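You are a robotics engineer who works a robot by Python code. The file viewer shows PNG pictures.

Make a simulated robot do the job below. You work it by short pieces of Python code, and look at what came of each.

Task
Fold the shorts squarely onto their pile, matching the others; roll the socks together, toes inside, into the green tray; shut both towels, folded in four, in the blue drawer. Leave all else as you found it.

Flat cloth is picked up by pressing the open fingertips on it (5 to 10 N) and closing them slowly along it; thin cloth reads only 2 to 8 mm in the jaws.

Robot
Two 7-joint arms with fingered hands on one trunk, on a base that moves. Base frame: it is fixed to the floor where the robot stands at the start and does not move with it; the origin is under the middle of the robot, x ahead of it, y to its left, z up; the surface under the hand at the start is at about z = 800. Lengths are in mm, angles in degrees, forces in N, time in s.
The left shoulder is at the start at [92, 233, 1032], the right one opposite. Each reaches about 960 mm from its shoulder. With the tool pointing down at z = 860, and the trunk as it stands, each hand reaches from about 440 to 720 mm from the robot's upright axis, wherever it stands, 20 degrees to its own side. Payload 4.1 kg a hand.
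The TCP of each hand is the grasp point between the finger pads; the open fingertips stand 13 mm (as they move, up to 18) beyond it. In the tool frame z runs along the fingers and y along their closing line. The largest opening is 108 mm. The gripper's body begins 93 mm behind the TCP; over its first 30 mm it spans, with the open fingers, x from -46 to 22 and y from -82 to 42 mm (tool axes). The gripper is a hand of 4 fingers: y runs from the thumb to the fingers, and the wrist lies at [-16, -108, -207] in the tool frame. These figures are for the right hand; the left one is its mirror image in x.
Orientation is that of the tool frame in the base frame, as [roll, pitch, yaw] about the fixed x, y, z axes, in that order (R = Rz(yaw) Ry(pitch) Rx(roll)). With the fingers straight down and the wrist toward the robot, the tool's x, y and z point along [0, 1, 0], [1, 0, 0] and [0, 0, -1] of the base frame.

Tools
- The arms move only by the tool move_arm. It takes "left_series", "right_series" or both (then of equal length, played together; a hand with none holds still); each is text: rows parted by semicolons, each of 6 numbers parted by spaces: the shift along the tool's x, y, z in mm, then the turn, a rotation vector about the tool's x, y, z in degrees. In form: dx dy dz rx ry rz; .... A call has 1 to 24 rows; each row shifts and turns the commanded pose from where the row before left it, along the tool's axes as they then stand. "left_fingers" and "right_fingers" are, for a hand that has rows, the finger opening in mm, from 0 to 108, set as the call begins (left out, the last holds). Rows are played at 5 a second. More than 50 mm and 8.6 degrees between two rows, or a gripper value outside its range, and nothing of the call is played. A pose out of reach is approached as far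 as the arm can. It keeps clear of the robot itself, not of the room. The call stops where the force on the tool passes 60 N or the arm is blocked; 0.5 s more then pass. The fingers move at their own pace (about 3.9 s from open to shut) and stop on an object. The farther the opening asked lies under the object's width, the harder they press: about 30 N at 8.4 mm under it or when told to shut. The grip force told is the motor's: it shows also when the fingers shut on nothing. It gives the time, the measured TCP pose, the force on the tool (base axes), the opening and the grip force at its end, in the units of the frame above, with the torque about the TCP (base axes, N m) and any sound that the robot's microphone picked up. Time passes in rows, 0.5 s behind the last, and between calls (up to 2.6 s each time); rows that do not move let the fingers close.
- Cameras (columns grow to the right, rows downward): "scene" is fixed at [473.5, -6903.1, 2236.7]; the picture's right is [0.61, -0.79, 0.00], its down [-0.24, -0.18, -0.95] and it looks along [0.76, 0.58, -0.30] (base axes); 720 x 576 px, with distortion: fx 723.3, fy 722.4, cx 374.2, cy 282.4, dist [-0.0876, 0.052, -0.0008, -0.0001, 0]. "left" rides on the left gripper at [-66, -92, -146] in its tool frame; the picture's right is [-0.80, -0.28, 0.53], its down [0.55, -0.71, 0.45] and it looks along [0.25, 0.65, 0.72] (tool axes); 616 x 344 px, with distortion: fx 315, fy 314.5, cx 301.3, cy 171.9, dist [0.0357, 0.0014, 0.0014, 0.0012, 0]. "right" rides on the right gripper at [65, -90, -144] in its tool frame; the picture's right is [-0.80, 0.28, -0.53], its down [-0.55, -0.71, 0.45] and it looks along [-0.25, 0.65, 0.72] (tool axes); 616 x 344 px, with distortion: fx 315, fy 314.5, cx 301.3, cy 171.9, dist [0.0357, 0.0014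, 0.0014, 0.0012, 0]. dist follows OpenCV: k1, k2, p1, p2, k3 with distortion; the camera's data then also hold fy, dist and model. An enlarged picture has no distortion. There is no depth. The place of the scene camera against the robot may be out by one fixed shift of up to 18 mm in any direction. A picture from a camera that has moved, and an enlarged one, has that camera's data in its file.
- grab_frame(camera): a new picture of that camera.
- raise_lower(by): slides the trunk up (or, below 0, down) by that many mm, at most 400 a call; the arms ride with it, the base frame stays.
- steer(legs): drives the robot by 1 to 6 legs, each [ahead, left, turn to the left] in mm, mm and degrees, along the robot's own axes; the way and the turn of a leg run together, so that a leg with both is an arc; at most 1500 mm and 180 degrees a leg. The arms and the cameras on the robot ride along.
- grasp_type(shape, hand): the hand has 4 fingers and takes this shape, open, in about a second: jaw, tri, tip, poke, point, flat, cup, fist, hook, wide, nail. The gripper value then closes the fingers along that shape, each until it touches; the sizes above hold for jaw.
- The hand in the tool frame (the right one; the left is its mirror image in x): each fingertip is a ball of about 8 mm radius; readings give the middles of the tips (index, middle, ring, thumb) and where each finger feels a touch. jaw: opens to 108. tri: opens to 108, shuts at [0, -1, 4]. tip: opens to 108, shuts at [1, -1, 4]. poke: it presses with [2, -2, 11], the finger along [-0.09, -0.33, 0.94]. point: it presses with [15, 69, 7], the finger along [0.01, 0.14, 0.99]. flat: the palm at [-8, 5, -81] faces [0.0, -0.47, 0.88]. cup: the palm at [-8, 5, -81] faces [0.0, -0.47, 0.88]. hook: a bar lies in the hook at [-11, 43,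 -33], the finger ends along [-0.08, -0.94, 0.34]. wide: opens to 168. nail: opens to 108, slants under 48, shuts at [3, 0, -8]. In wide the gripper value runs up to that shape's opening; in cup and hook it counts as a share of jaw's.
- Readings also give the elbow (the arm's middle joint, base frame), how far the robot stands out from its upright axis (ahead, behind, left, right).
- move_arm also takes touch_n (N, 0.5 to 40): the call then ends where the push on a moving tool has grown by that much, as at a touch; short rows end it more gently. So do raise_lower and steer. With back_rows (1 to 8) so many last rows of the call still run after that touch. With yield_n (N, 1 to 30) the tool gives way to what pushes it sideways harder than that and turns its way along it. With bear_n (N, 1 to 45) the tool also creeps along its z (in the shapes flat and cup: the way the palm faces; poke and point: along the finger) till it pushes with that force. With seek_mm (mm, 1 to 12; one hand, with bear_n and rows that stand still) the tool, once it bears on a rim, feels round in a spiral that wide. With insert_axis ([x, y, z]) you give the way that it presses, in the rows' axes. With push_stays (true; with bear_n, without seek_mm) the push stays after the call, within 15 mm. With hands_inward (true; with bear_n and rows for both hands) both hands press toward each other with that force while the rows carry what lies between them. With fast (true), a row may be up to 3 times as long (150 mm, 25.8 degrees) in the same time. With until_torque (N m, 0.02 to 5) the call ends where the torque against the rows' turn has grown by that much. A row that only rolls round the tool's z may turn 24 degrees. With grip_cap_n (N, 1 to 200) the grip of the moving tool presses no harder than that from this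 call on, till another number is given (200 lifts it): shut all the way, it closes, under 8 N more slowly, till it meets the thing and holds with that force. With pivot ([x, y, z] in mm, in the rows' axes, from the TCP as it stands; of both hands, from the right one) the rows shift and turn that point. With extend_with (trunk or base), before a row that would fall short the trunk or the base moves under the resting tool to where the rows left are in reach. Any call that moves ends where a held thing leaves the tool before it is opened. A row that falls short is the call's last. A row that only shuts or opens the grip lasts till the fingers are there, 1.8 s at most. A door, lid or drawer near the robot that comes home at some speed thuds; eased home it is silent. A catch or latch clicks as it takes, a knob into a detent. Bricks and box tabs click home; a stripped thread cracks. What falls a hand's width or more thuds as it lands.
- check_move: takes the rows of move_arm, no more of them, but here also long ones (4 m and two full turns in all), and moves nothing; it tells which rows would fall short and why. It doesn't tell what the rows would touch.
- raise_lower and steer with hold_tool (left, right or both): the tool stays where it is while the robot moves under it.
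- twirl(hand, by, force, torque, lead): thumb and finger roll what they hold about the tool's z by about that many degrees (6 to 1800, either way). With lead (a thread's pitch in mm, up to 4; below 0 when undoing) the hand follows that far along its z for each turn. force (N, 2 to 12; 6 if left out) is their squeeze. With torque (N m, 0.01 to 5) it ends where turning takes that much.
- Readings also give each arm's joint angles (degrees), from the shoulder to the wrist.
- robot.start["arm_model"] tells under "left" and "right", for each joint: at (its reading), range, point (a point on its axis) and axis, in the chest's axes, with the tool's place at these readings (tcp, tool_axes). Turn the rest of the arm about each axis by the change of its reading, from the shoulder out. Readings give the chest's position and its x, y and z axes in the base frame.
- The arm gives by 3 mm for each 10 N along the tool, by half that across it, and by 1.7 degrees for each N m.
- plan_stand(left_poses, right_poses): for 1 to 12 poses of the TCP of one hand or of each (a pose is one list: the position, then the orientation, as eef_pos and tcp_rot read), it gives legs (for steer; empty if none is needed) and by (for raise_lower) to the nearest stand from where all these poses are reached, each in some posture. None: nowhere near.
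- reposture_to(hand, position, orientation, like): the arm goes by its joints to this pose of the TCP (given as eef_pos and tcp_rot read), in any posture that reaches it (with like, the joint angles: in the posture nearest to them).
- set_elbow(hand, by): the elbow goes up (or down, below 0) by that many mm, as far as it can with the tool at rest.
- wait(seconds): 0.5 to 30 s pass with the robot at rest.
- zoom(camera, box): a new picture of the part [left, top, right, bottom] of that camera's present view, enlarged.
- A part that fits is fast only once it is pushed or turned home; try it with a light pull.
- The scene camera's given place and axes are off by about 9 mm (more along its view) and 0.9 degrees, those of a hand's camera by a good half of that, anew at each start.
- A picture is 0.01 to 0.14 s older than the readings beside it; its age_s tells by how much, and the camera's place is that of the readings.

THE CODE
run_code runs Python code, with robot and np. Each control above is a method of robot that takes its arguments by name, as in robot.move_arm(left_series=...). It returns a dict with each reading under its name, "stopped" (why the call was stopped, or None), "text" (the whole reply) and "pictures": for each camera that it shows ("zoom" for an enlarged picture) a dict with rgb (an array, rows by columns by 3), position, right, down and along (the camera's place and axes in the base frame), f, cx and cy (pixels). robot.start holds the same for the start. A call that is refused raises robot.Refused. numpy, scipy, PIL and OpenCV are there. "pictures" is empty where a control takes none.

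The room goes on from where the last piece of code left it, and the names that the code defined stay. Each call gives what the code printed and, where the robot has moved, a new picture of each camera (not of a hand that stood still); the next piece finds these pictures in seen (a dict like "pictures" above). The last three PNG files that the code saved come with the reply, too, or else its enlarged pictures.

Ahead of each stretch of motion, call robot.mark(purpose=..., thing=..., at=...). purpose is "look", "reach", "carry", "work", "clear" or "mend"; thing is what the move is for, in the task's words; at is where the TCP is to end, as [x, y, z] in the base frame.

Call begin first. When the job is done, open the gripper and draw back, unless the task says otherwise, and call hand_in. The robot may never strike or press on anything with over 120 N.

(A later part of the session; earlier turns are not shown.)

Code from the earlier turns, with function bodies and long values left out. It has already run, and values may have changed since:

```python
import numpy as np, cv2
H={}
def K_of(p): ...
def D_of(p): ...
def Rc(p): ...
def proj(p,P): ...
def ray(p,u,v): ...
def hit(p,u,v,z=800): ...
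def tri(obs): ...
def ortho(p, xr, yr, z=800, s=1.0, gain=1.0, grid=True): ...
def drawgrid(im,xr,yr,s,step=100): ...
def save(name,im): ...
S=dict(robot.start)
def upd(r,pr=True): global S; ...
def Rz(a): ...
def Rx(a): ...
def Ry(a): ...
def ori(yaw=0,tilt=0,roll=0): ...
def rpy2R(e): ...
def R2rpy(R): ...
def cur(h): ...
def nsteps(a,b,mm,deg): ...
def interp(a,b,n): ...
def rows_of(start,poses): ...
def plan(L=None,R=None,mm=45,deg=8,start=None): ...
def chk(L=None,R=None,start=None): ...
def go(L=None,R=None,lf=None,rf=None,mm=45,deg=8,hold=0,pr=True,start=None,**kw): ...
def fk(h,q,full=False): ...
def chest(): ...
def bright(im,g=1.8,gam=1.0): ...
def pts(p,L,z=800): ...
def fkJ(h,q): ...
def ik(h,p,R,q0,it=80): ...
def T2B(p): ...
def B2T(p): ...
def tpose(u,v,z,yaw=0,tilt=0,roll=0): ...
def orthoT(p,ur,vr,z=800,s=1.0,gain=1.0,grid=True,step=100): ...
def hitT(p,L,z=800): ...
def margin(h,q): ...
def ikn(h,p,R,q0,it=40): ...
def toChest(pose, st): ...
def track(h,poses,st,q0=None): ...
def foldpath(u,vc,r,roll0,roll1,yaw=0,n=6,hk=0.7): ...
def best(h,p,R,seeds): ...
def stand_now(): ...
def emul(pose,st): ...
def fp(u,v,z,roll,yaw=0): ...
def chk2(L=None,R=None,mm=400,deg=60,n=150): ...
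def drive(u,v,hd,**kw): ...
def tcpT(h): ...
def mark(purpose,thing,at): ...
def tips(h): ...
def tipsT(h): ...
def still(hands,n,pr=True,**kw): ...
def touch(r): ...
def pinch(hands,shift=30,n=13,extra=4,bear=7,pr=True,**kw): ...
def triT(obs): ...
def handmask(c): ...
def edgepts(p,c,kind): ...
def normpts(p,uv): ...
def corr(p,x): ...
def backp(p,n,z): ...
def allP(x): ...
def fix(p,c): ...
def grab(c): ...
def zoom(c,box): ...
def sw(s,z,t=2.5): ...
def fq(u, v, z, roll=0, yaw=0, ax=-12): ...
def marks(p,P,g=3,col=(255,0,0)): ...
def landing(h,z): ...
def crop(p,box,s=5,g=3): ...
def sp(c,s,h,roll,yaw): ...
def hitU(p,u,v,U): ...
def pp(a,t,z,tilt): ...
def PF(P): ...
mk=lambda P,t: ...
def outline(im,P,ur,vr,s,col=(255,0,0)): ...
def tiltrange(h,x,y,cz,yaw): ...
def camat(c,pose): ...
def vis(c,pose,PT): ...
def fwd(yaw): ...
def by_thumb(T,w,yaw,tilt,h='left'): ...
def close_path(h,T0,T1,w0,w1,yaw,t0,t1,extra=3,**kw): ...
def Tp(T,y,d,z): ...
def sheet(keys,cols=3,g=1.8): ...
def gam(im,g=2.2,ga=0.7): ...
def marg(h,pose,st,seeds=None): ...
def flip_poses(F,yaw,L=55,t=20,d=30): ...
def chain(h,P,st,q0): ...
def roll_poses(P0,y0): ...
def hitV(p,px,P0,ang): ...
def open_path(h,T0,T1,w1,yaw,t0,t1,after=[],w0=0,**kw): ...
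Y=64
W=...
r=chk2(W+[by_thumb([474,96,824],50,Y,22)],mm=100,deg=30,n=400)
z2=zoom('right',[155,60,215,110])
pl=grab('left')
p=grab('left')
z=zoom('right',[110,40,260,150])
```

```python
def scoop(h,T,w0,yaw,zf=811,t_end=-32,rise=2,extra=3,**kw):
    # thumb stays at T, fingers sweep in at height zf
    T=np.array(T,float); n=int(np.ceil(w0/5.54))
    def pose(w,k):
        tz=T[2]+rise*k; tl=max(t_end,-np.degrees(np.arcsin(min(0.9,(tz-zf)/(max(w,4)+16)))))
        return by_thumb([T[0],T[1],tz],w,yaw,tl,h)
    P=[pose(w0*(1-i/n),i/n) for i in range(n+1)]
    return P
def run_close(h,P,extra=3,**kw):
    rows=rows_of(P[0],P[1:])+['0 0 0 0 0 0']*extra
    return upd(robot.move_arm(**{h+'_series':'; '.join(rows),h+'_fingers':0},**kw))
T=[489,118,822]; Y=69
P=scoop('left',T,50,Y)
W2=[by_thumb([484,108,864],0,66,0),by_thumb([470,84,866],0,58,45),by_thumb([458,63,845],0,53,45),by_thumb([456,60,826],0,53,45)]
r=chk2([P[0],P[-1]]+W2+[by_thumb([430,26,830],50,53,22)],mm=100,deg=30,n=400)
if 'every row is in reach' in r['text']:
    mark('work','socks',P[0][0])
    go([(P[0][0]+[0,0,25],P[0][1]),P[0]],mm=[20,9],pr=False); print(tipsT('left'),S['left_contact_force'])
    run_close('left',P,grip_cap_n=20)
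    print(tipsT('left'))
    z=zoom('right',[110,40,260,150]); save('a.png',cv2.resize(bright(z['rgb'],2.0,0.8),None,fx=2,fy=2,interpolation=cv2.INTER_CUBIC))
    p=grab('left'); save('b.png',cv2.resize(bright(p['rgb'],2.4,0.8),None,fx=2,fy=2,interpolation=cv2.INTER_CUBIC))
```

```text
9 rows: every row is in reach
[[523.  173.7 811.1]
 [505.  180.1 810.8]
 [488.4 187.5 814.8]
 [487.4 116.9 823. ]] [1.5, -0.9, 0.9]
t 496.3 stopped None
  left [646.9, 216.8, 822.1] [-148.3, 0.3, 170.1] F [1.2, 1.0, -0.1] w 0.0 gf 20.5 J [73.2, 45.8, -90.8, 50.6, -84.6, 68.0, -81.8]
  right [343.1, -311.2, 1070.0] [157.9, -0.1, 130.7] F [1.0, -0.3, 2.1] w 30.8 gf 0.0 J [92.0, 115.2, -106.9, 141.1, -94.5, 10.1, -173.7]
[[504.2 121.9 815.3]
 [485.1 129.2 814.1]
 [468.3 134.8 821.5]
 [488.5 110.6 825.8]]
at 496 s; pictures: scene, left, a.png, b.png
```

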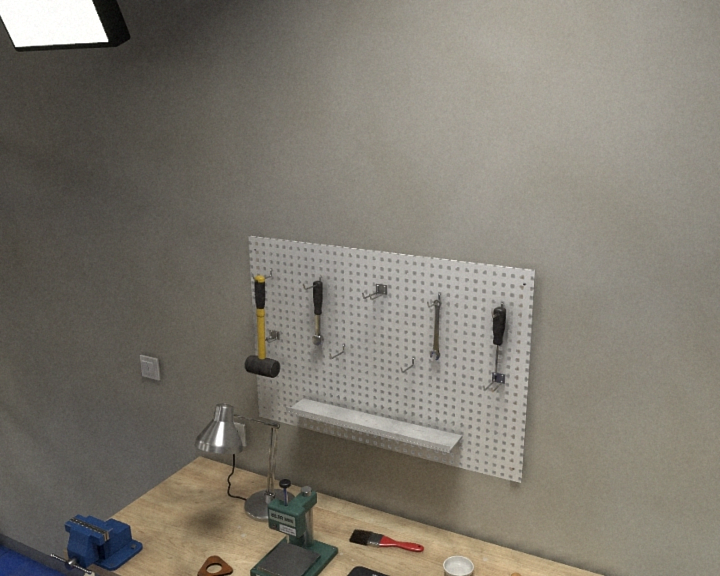

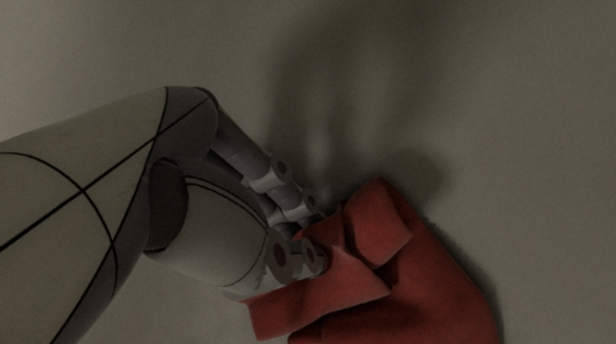

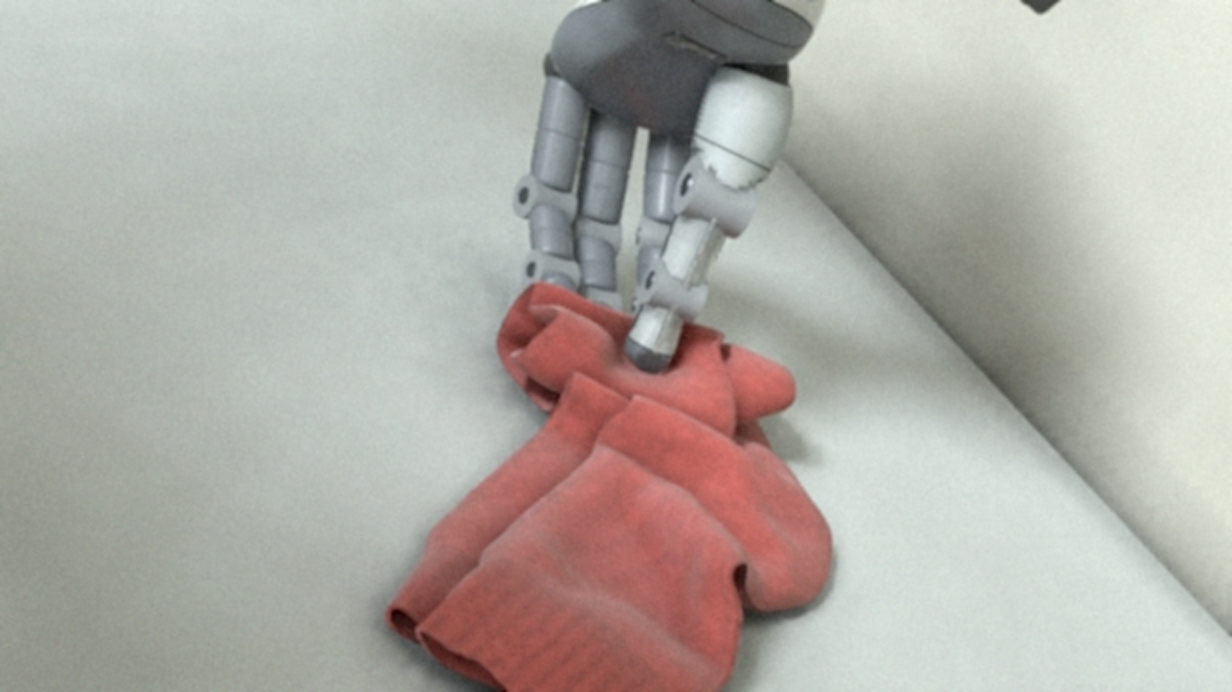

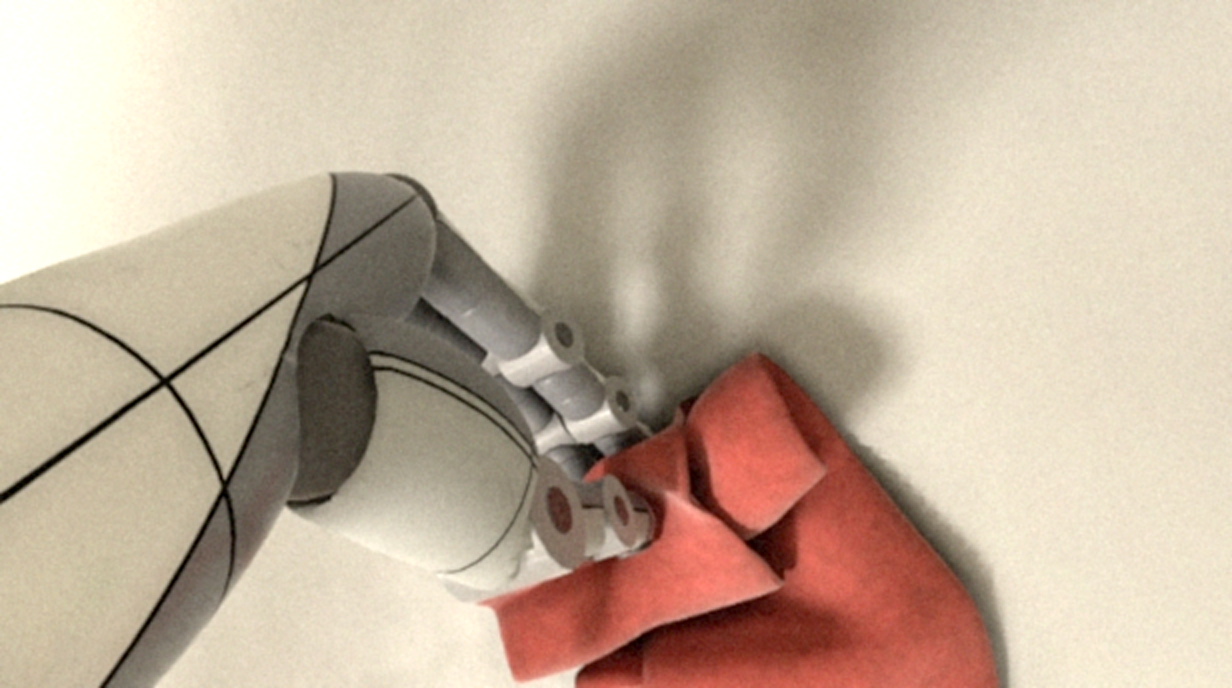

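```python
W2=[by_thumb([492,120,864],0,67,-8),by_thumb([476,92,868],0,58,45),by_thumb([461,66,848],0,53,45),by_thumb([458,62,828],0,53,45)]
mark('work','socks',W2[-1][0])
go(W2,mm=[14,14,12,8]); print(tipsT('left'))
z=zoom('right',[110,40,260,150]); save('a.png',cv2.resize(bright(z['rgb'],2.0,0.8),None,fx=2,fy=2,interpolation=cv2.INTER_CUBIC))
z=zoom('left',[230,150,520,344]); save('b.png',cv2.resize(bright(z['rgb'],2.8,0.75),None,fx=2,fy=2,interpolation=cv2.INTER_CUBIC))
```

```text
t 500.5 stopped None
  left [626.6, 150.0, 836.4] [135.0, -0.4, 154.0] F [-0.5, -0.8, 0.1] w 0.0 gf 19.8 J [85.9, 10.2, -124.7, 57.4, -127.0, 102.4, -40.2]
  right [343.1, -312.3, 1070.0] [157.8, -0.2, 130.9] F [1.0, -0.9, 1.9] w 30.8 gf 0.0 J [92.0, 115.1, -106.7, 141.2, -94.8, 10.2, -173.4]
[[475.8  60.6 836.2]
 [457.2  76.7 835.4]
 [439.5  80.1 836.7]
 [459.6  59.  828. ]]
at 501 s; pictures: scene, left, a.png, b.png
```

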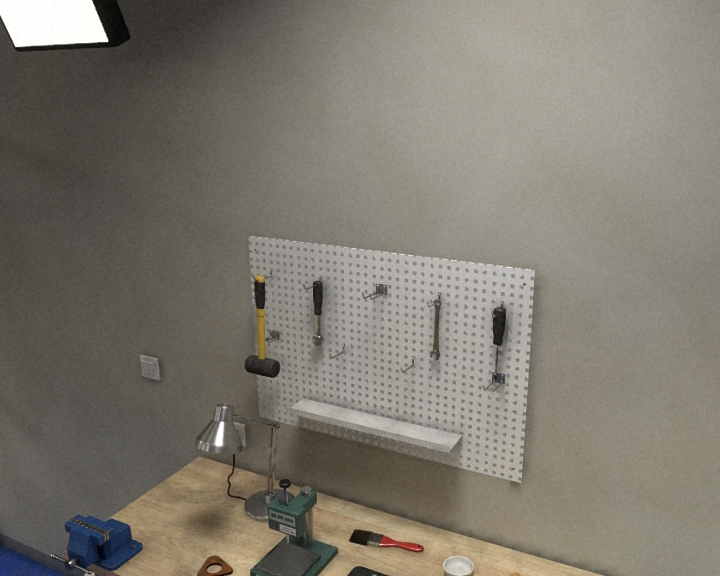

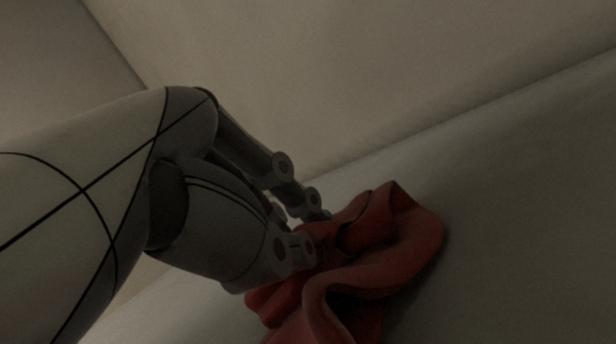

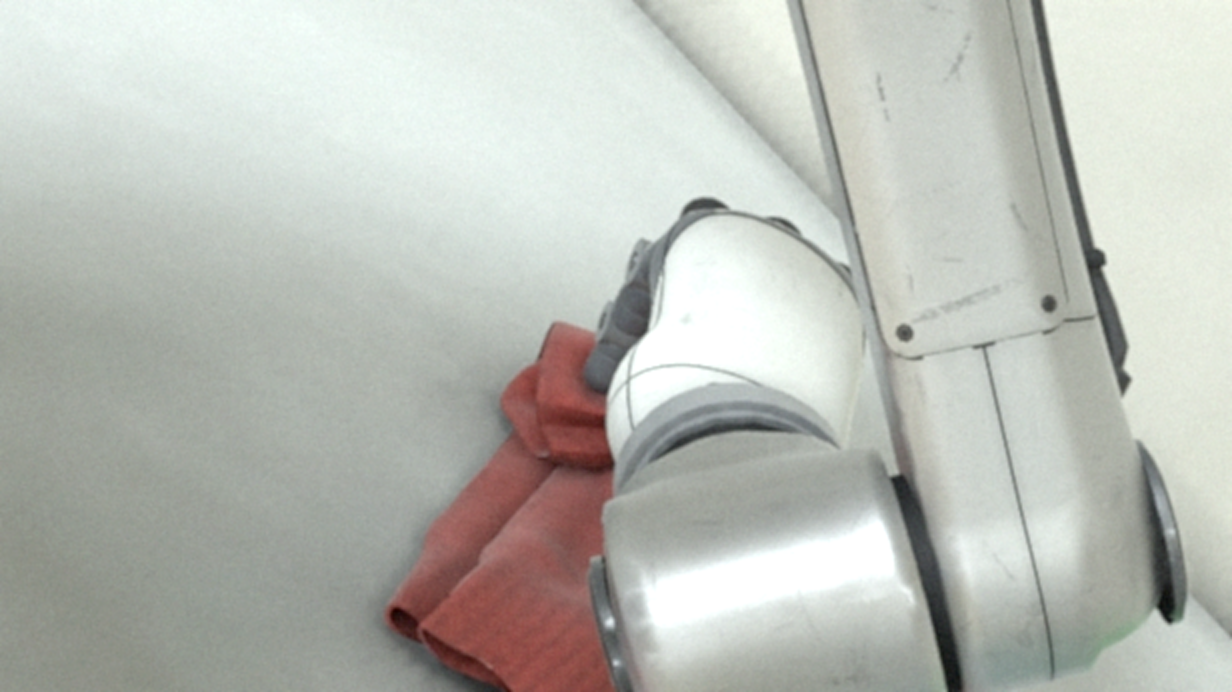

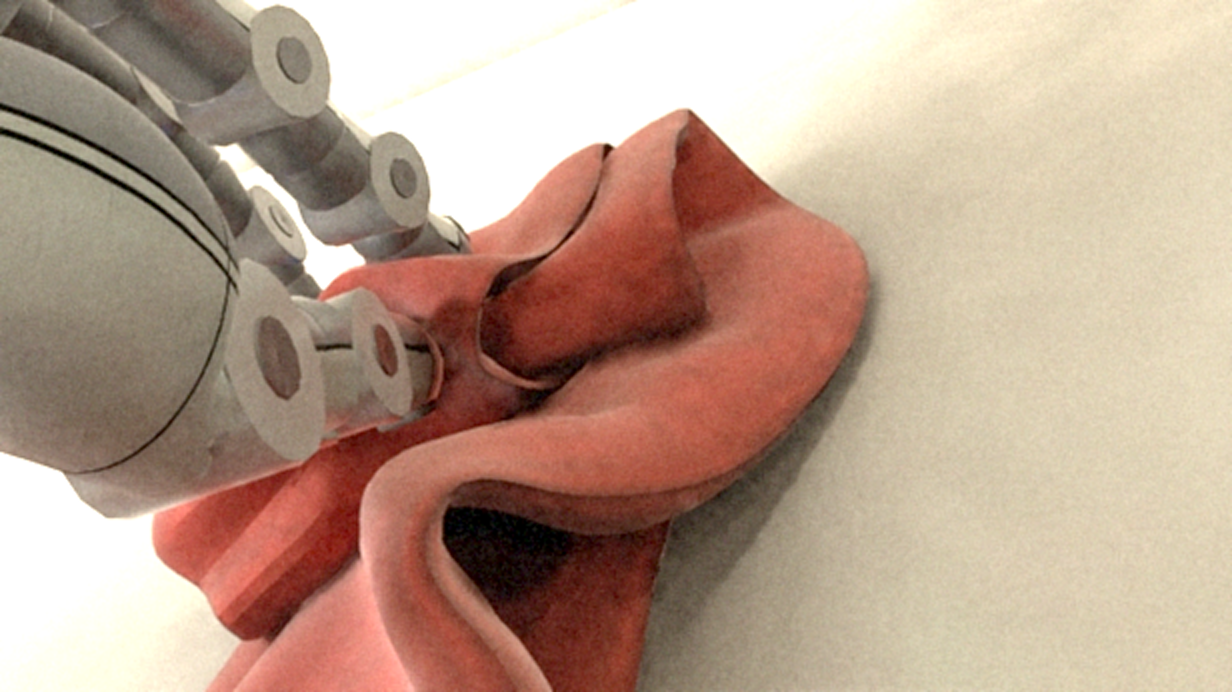

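```python
mark('work','socks',by_thumb([450,52,890],50,46,-8)[0])
open_path('left',[458,62,828],[435,31,836],50,53,45,24,after=[by_thumb([434,30,862],50,52,14),by_thumb([440,42,895],50,46,-8)])
p=grab('left'); H['c2_l9']=p; save('b.png',orthoT(p,(330,570),(-70,170),z=825,s=3.5,gain=2.6,step=20))
z=zoom('right',[110,50,260,160]); H['c2_zr9']=z; save('a.png',cv2.resize(bright(z['rgb'],2.0,0.8),None,fx=2,fy=2,interpolation=cv2.INTER_CUBIC))
print(B2T(p['position']))
```

```text
t 504.3 stopped None
  left [629.6, 151.9, 894.2] [-171.8, -0.2, 146.8] F [0.6, 0.1, -0.4] w 50.4 gf 0.0 J [90.4, 42.9, -103.6, 72.8, -102.8, 72.2, -70.9]
  right [343.1, -311.8, 1069.7] [157.8, -0.2, 130.8] F [2.4, -0.5, 1.9] w 30.8 gf 0.0 J [91.8, 115.2, -106.8, 141.1, -94.5, 10.0, -173.8]
[ 463.30164609  -33.28167529 1051.99979499]
at 504 s; pictures: scene, left, b.png, a.png
```

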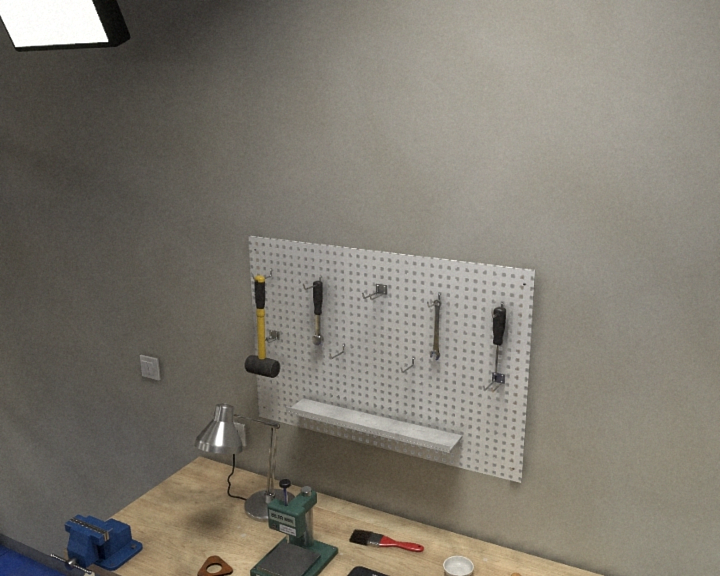

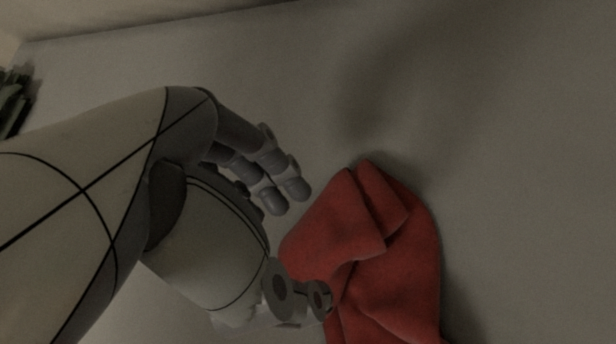

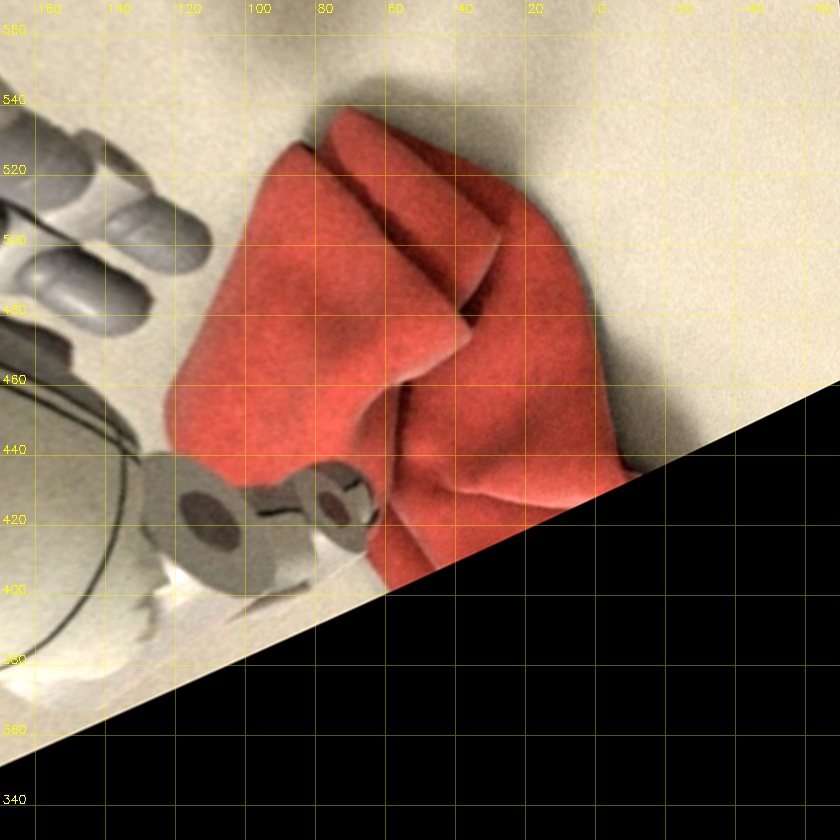

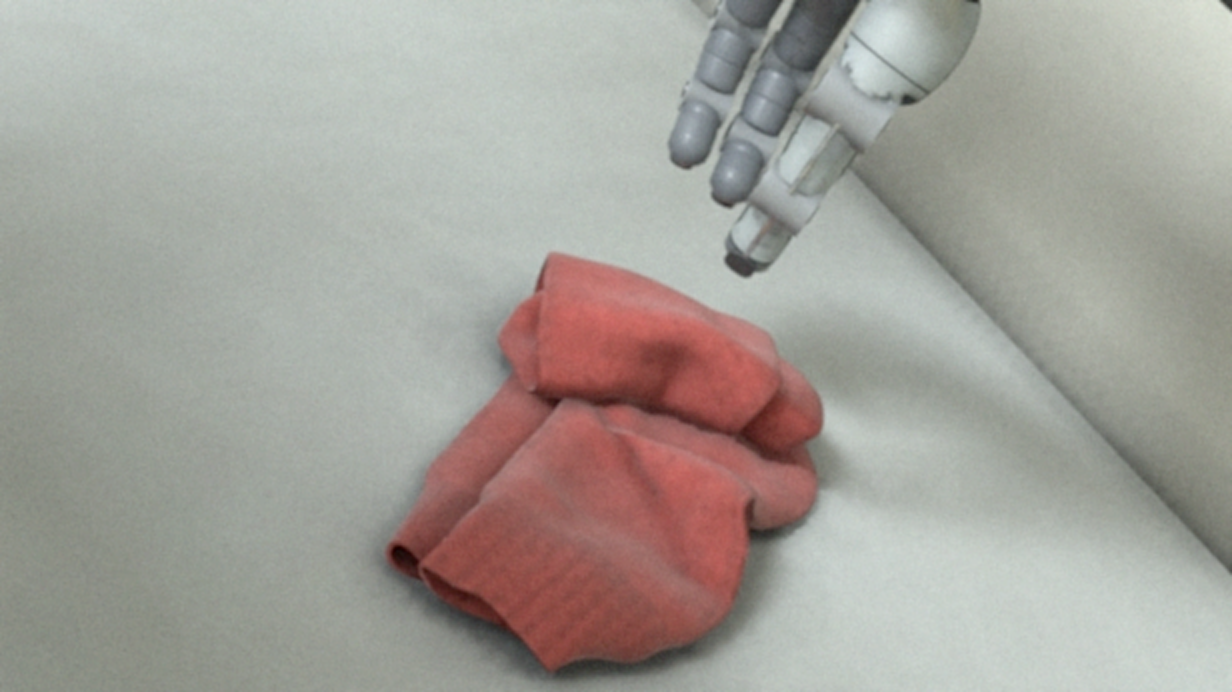

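```python
T=[473,70,824]; Y=58
P=scoop('left',T,50,Y)
W2=[by_thumb([474,72,868],0,56,-8),by_thumb([446,42,874],0,48,45),by_thumb([423,20,854],0,43,45),by_thumb([420,17,830],0,43,45)]
r=chk2([P[0],P[-1]]+W2+[by_thumb([390,-11,836],50,43,22)],mm=100,deg=30,n=400)
if 'every row is in reach' in r['text']:
    mark('work','socks',P[0][0])
    go([(P[0][0]+[0,0,30],P[0][1]),P[0]],mm=[20,9],pr=False); print(tipsT('left'),S['left_contact_force'])
    run_close('left',P,grip_cap_n=18)
    print(tipsT('left'))
    z=zoom('right',[110,50,260,160]); save('a.png',cv2.resize(bright(z['rgb'],2.0,0.8),None,fx=2,fy=2,interpolation=cv2.INTER_CUBIC))
    p=grab('left'); save('b.png',cv2.resize(bright(p['rgb'],2.4,0.8),None,fx=2,fy=2,interpolation=cv2.INTER_CUBIC))
```

```text
8 rows: every row is in reach
[[515.3 118.1 811.7]
 [500.7 129.5 811.3]
 [486.4 140.  814.4]
 [472.4  71.2 825.7]] [1.0, -1.1, 1.6]
t 509.3 stopped None
  left [641.6, 166.8, 824.7] [-148.1, 0.3, 158.9] F [1.2, -0.6, -1.0] w 0.0 gf 18.6 J [75.2, 42.7, -92.4, 52.5, -84.6, 67.3, -87.6]
  right [343.1, -311.3, 1069.9] [157.9, -0.2, 130.8] F [0.8, 0.1, 1.7] w 30.8 gf 0.0 J [91.8, 115.2, -106.7, 141.1, -94.5, 10.0, -173.7]
[[487.   72.7 819.2]
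 [472.   84.1 817.6]
 [456.   92.3 824. ]
 [469.3  63.  829.6]]
at 509 s; pictures: scene, left, a.png, b.png
```

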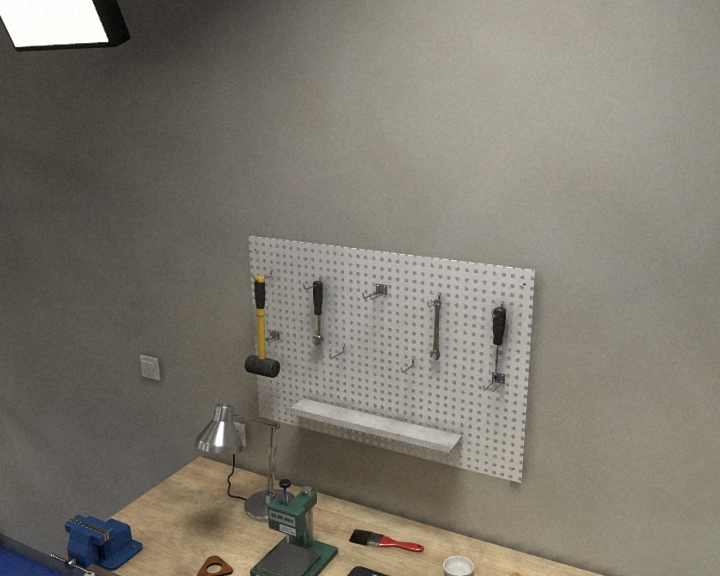

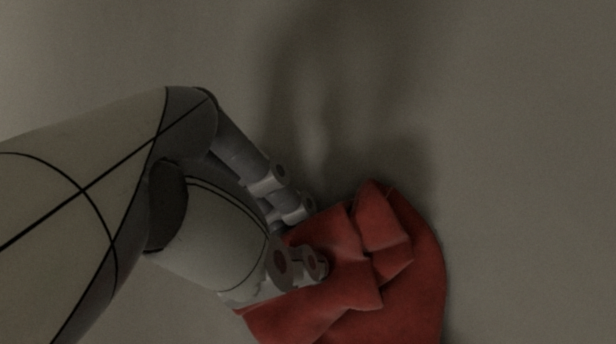

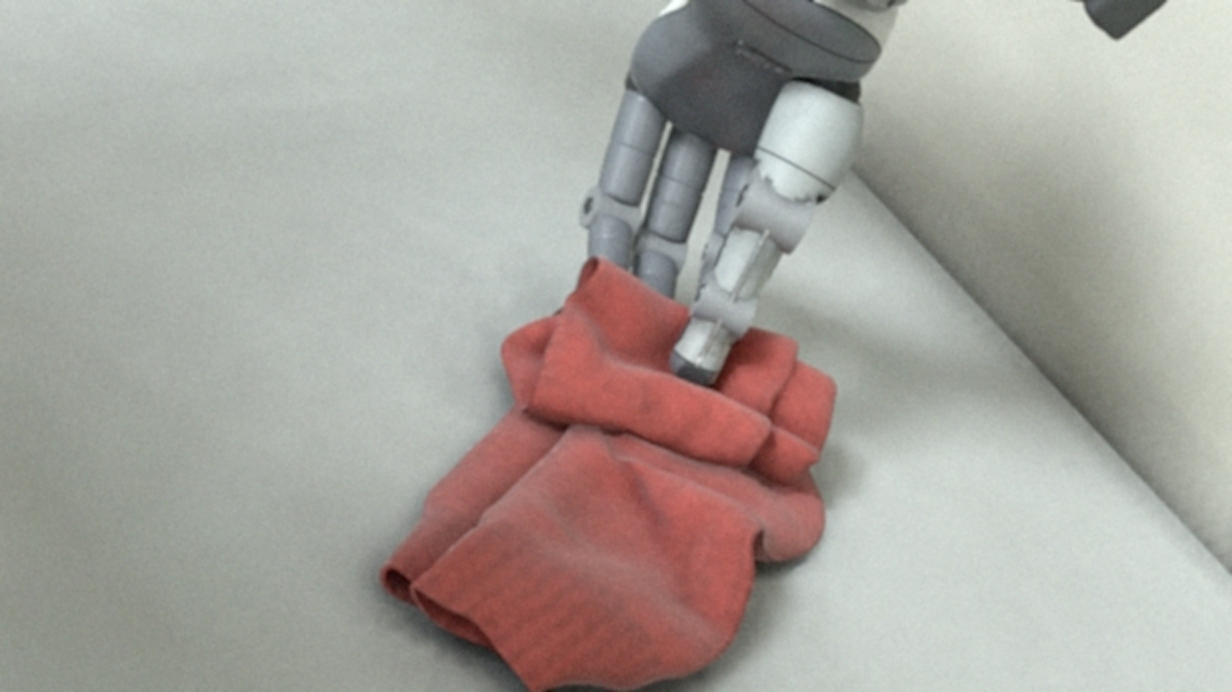

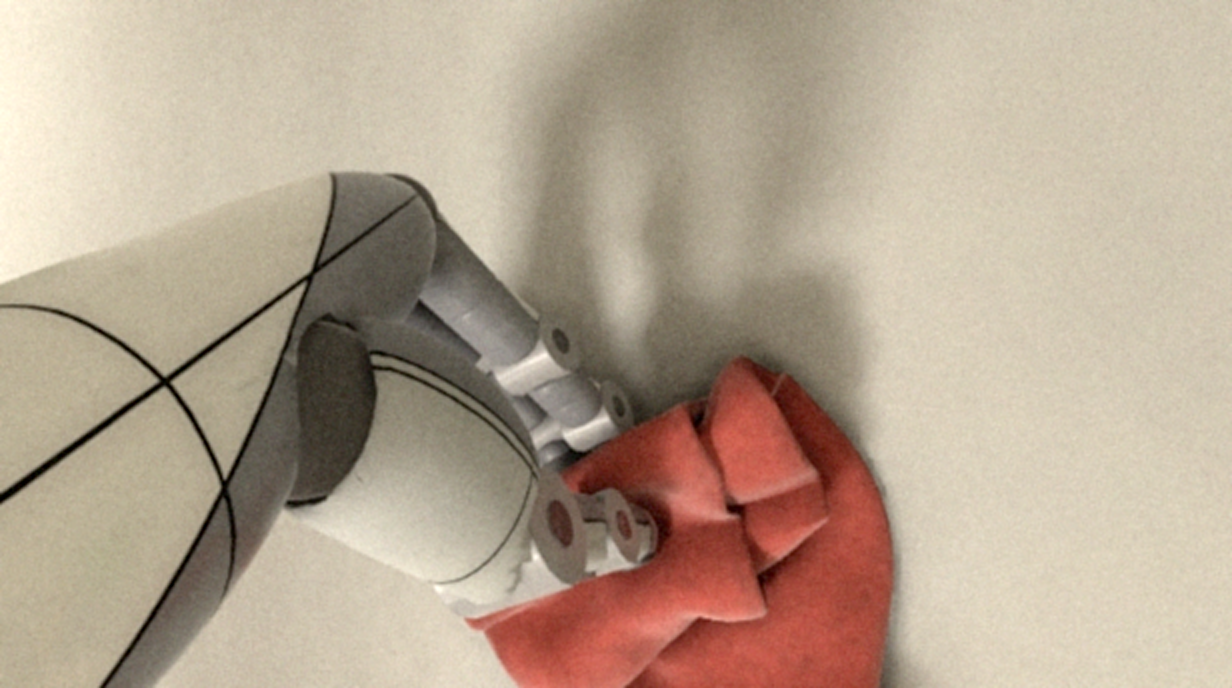

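```python
W2=[by_thumb([474,72,870],0,56,-8),by_thumb([447,43,876],0,48,45),by_thumb([424,21,856],0,43,45),by_thumb([421,18,832],0,43,45)]
mark('work','socks',W2[-1][0])
go(W2,mm=[14,14,12,8]); print(tipsT('left'))
z=zoom('right',[110,50,260,160]); save('a.png',cv2.resize(bright(z['rgb'],2.0,0.8),None,fx=2,fy=2,interpolation=cv2.INTER_CUBIC))
z=zoom('left',[230,150,520,344]); save('b.png',cv2.resize(bright(z['rgb'],2.8,0.75),None,fx=2,fy=2,interpolation=cv2.INTER_CUBIC))
```

```text
t 513.6 stopped None
  left [599.6, 98.7, 840.6] [135.1, -0.3, 144.2] F [1.4, -1.5, -1.2] w 0.0 gf 17.4 J [89.7, 7.6, -126.4, 68.7, -127.7, 103.2, -34.2]
  right [343.1, -312.4, 1070.1] [157.8, -0.2, 130.9] F [1.4, 0.7, 1.1] w 30.8 gf 0.0 J [91.9, 115.1, -106.5, 141.2, -94.8, 10.2, -173.3]
[[436.8  15.5 840.4]
 [426.3  29.9 841. ]
 [407.7  40.7 841. ]
 [419.5  12.5 827.1]]
at 514 s; pictures: scene, left, a.png, b.png
```

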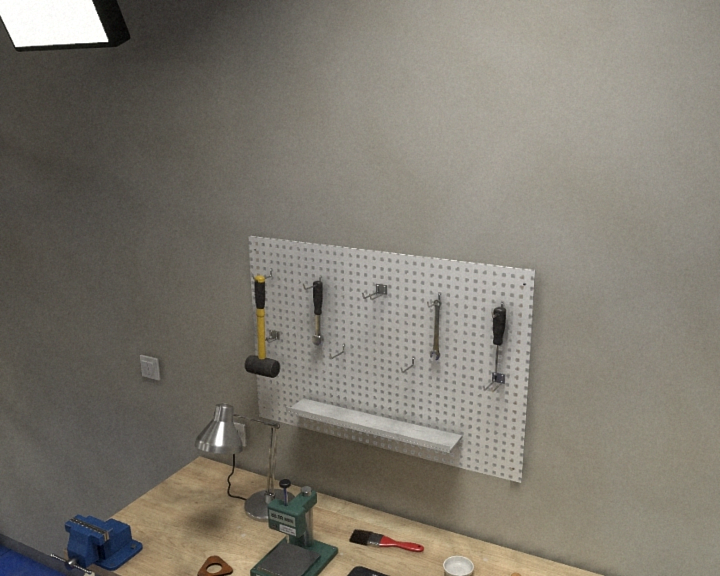

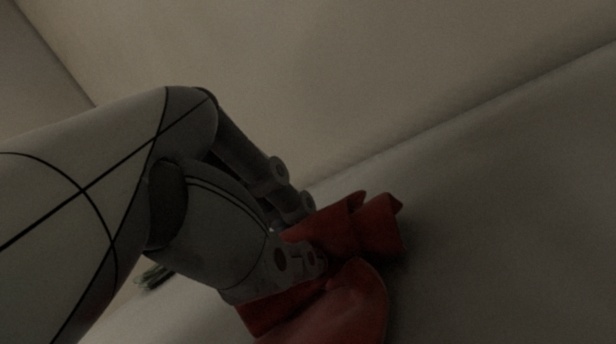

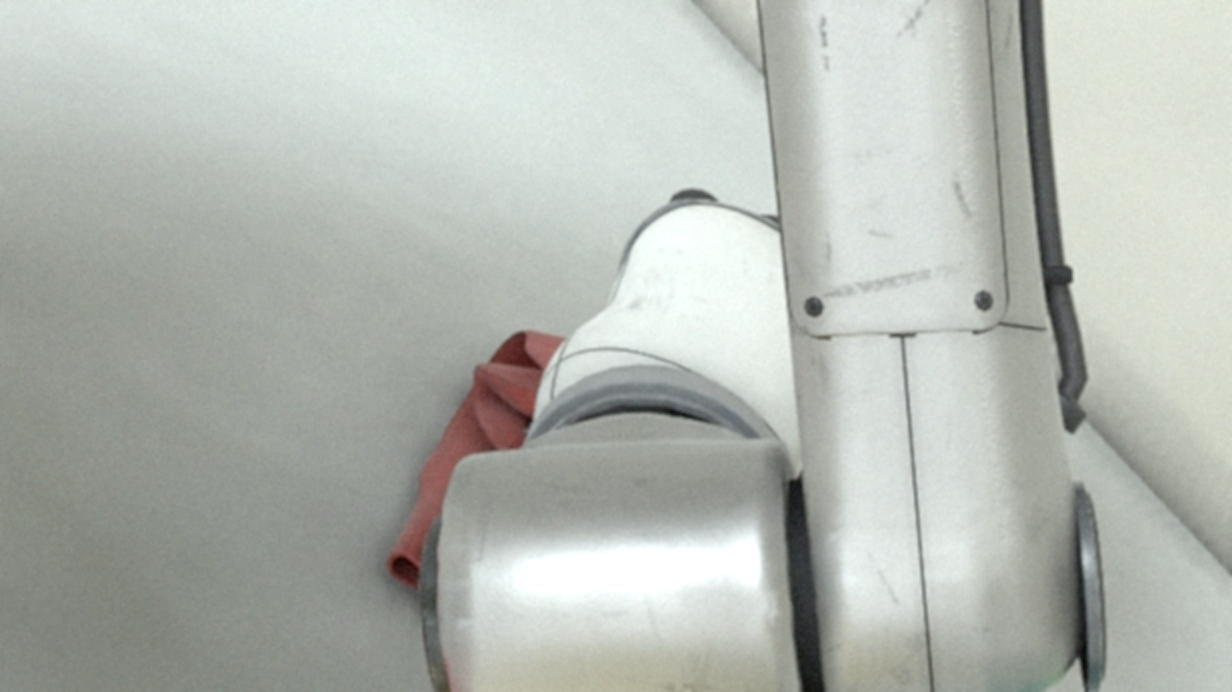

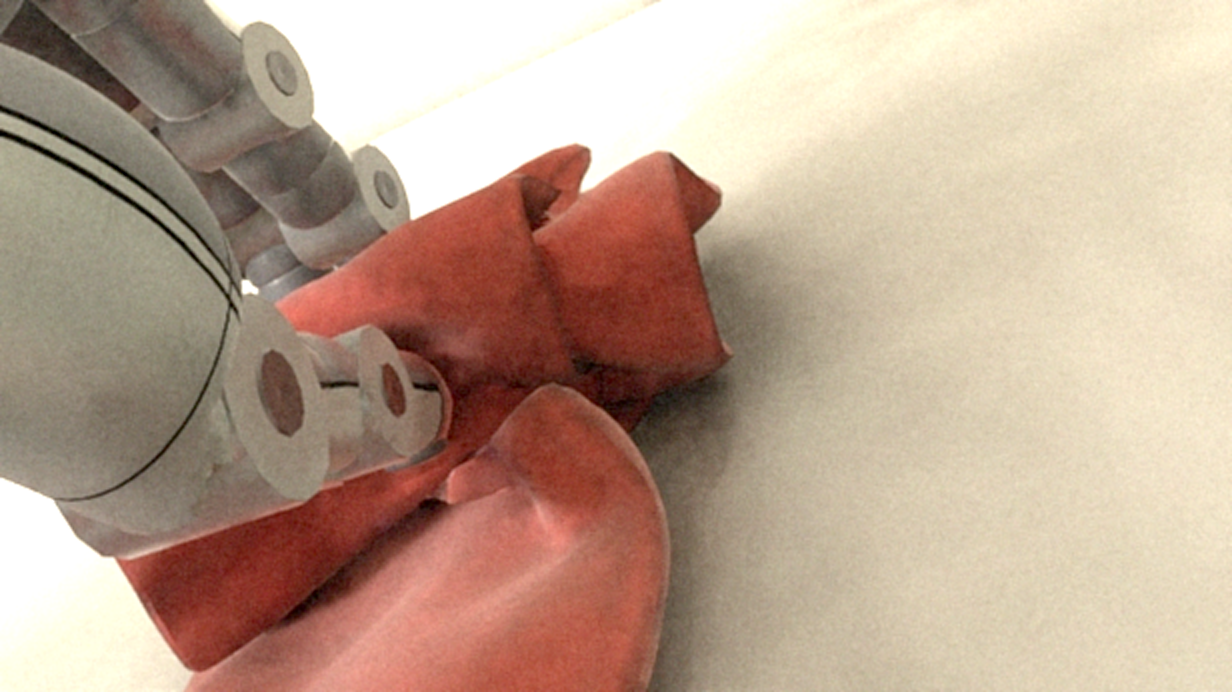

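```python
mark('work','socks',by_thumb([400,0,900],54,40,-8)[0])
go([by_thumb([414,11,833],0,43,45)],mm=6,pr=False)
open_path('left',[414,11,833],[382,-19,840],54,43,45,24,after=[by_thumb([381,-20,868],54,42,14),by_thumb([384,-12,905],54,38,-8)])
p=grab('left'); H['c2_l10']=p; save('b.png',orthoT(p,(280,520),(-110,130),z=828,s=3.5,gain=2.6,step=20))
z=zoom('right',[100,55,250,165]); H['c2_zr10']=z; save('a.png',cv2.resize(bright(z['rgb'],2.0,0.8),None,fx=2,fy=2,interpolation=cv2.INTER_CUBIC))
print(B2T(p['position']))
```

```text
t 518.2 stopped None
  left [590.2, 87.4, 902.8] [-172.3, 0.1, 139.1] F [0.0, -1.2, -1.5] w 54.3 gf 0.2 J [94.8, 40.0, -105.7, 82.5, -103.9, 72.0, -65.3]
  right [343.0, -311.3, 1069.9] [157.9, -0.2, 130.8] F [0.8, 0.2, 0.7] w 30.8 gf 0.0 J [91.7, 115.1, -106.6, 141.1, -94.5, 10.0, -173.7]
[ 397.75394161  -88.38078919 1060.50230677]
at 518 s; pictures: scene, left, b.png, a.png
```

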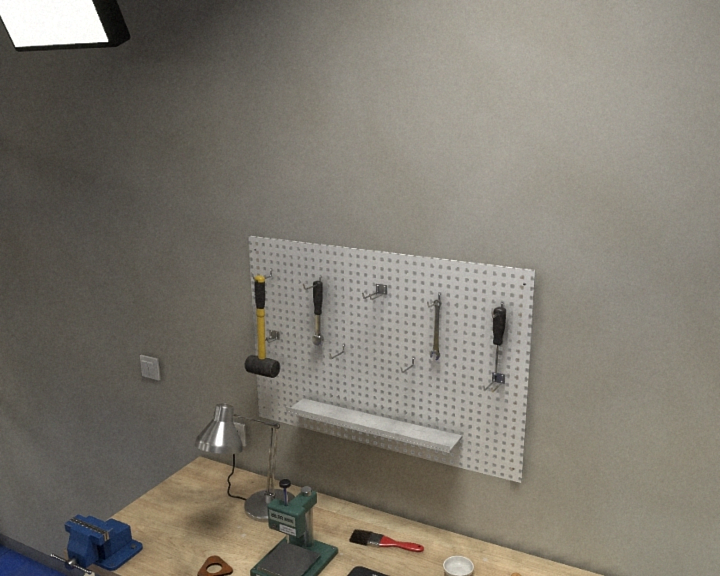

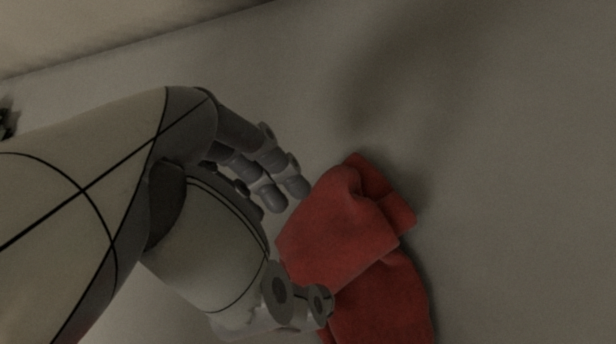

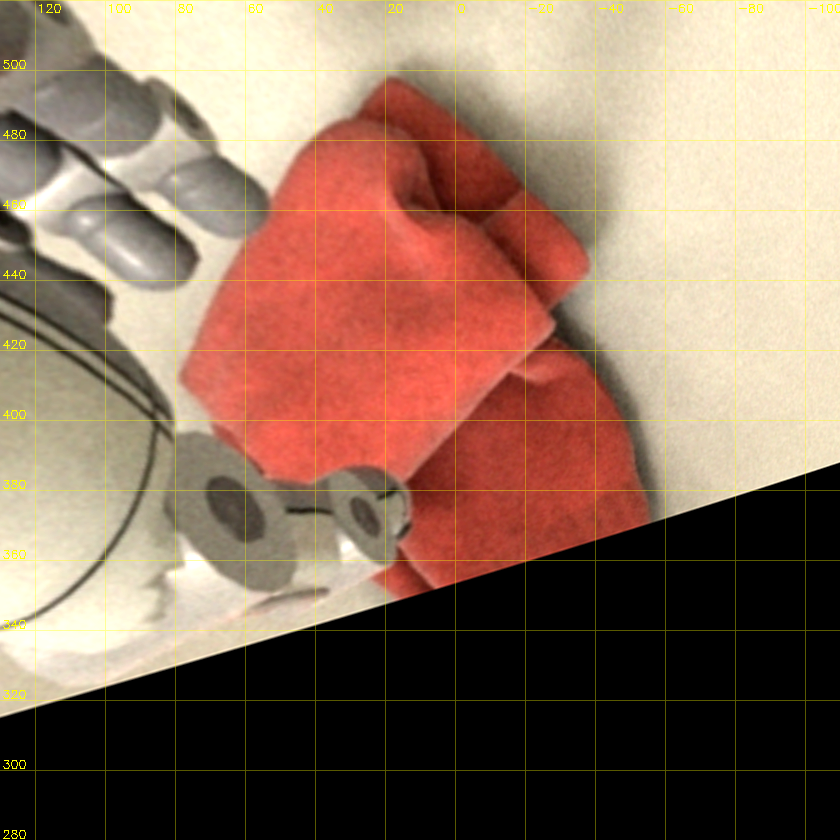

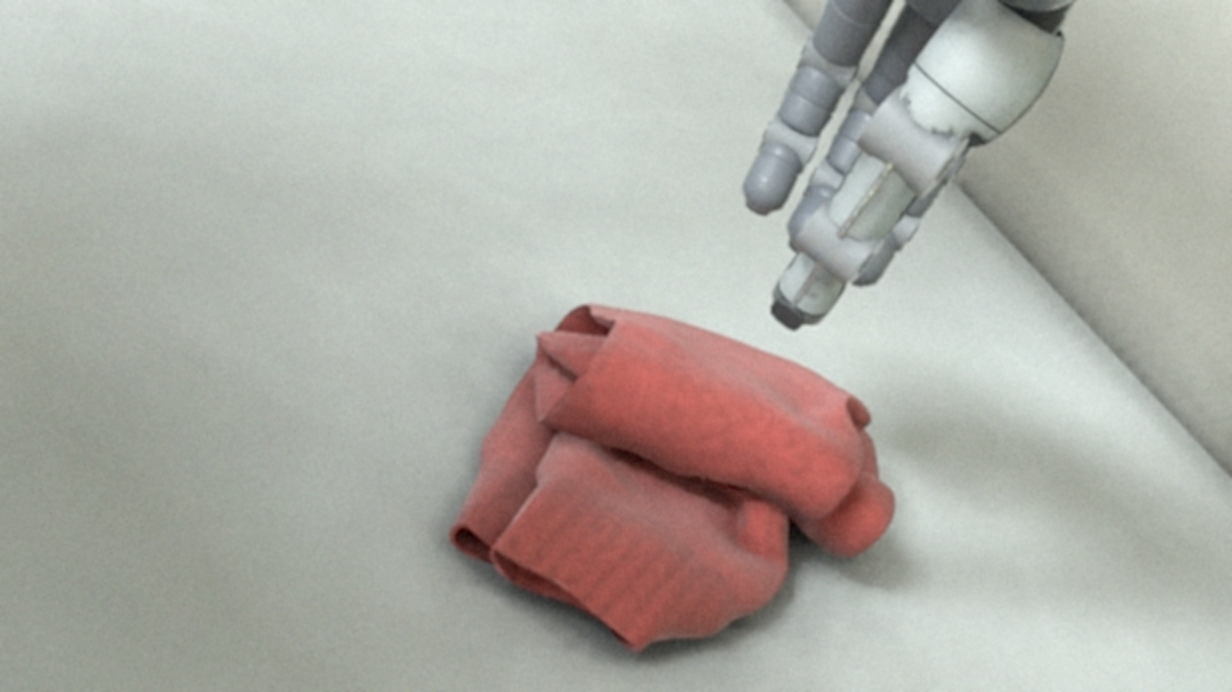

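```python
z=H['c2_zr10']
print(hitT(z,[(455/2,535/2),(497/2,555/2),(570/2,600/2),(635/2,650/2),(720/2,630/2),(785/2,570/2)],812))
pl=H['c2_l10']
triT([(pl,399,242),(z,845/2,495/2)]); triT([(pl,276,243),(z,588/2,306/2)]); triT([(pl,416,218),(z,885/2,520/2)])
T=[436,25,828]; Y=52
P=scoop('left',T,54,Y)
W2=[by_thumb([436,26,874],0,50,-8),by_thumb([402,0,882],0,40,45),by_thumb([370,-21,860],0,32,45),by_thumb([364,-25,832],0,32,45)]
r=chk2([P[0],P[-1]]+W2+[by_thumb([325,-49,836],60,32,22)],mm=100,deg=30,n=400)
```

```text
[[307.7  -9.6 812. ]
 [315.6 -18.6 812. ]
 [327.  -38.5 812. ]
 [334.6 -60.2 812. ]
 [369.4 -57.2 812. ]
 [414.  -36.  812. ]]
[426.4 -31.6 840.5] [array([ 0.2, -0.1]), array([-0.1, -0.1])]
[410.9  79.6 823.7] [array([-0.2,  0. ]), array([0.3, 0.4])]
[445.1 -38.5 833.6] [array([-0.9,  0.3]), array([0.9, 0.7])]
    9 rows: every row is in reach
at 518 s; pictures: scene
```

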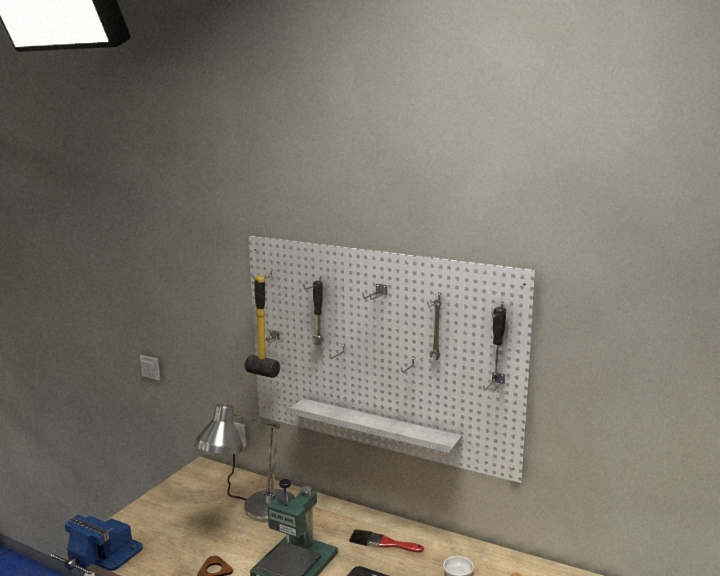

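```python
mark('work','socks',P[0][0])
go([(P[0][0]+[0,0,35],P[0][1]),P[0]],mm=[22,9],pr=False); print(tipsT('left'),S['left_contact_force'])
run_close('left',P,grip_cap_n=16)
print(tipsT('left'))
z=zoom('right',[100,55,250,165]); save('a.png',cv2.resize(bright(z['rgb'],2.0,0.8),None,fx=2,fy=2,interpolation=cv2.INTER_CUBIC))
p=grab('left'); save('b.png',cv2.resize(bright(p['rgb'],2.4,0.8),None,fx=2,fy=2,interpolation=cv2.INTER_CUBIC))
```

```text
[[486.   71.  808.8]
 [472.2  82.3 810.1]
 [457.8  94.6 814.1]
 [434.4  24.4 828.3]] [0.9, -1.3, 0.2]
t 523.5 stopped None
  left [614.5, 113.7, 828.3] [-147.6, 0.1, 152.7] F [0.7, -0.4, -2.1] w 0.0 gf 16.2 J [77.9, 41.7, -95.5, 60.2, -84.6, 65.8, -84.6]
  right [343.1, -311.5, 1069.9] [157.9, -0.2, 130.8] F [1.3, 0.8, 1.0] w 30.8 gf 0.1 J [91.7, 115.2, -106.6, 141.1, -94.5, 10.0, -173.7]
[[449.9  25.1 821.8]
 [435.5  38.7 821.7]
 [421.1  47.5 826.7]
 [432.6  16.9 834. ]]
at 524 s; pictures: scene, left, a.png, b.png
```

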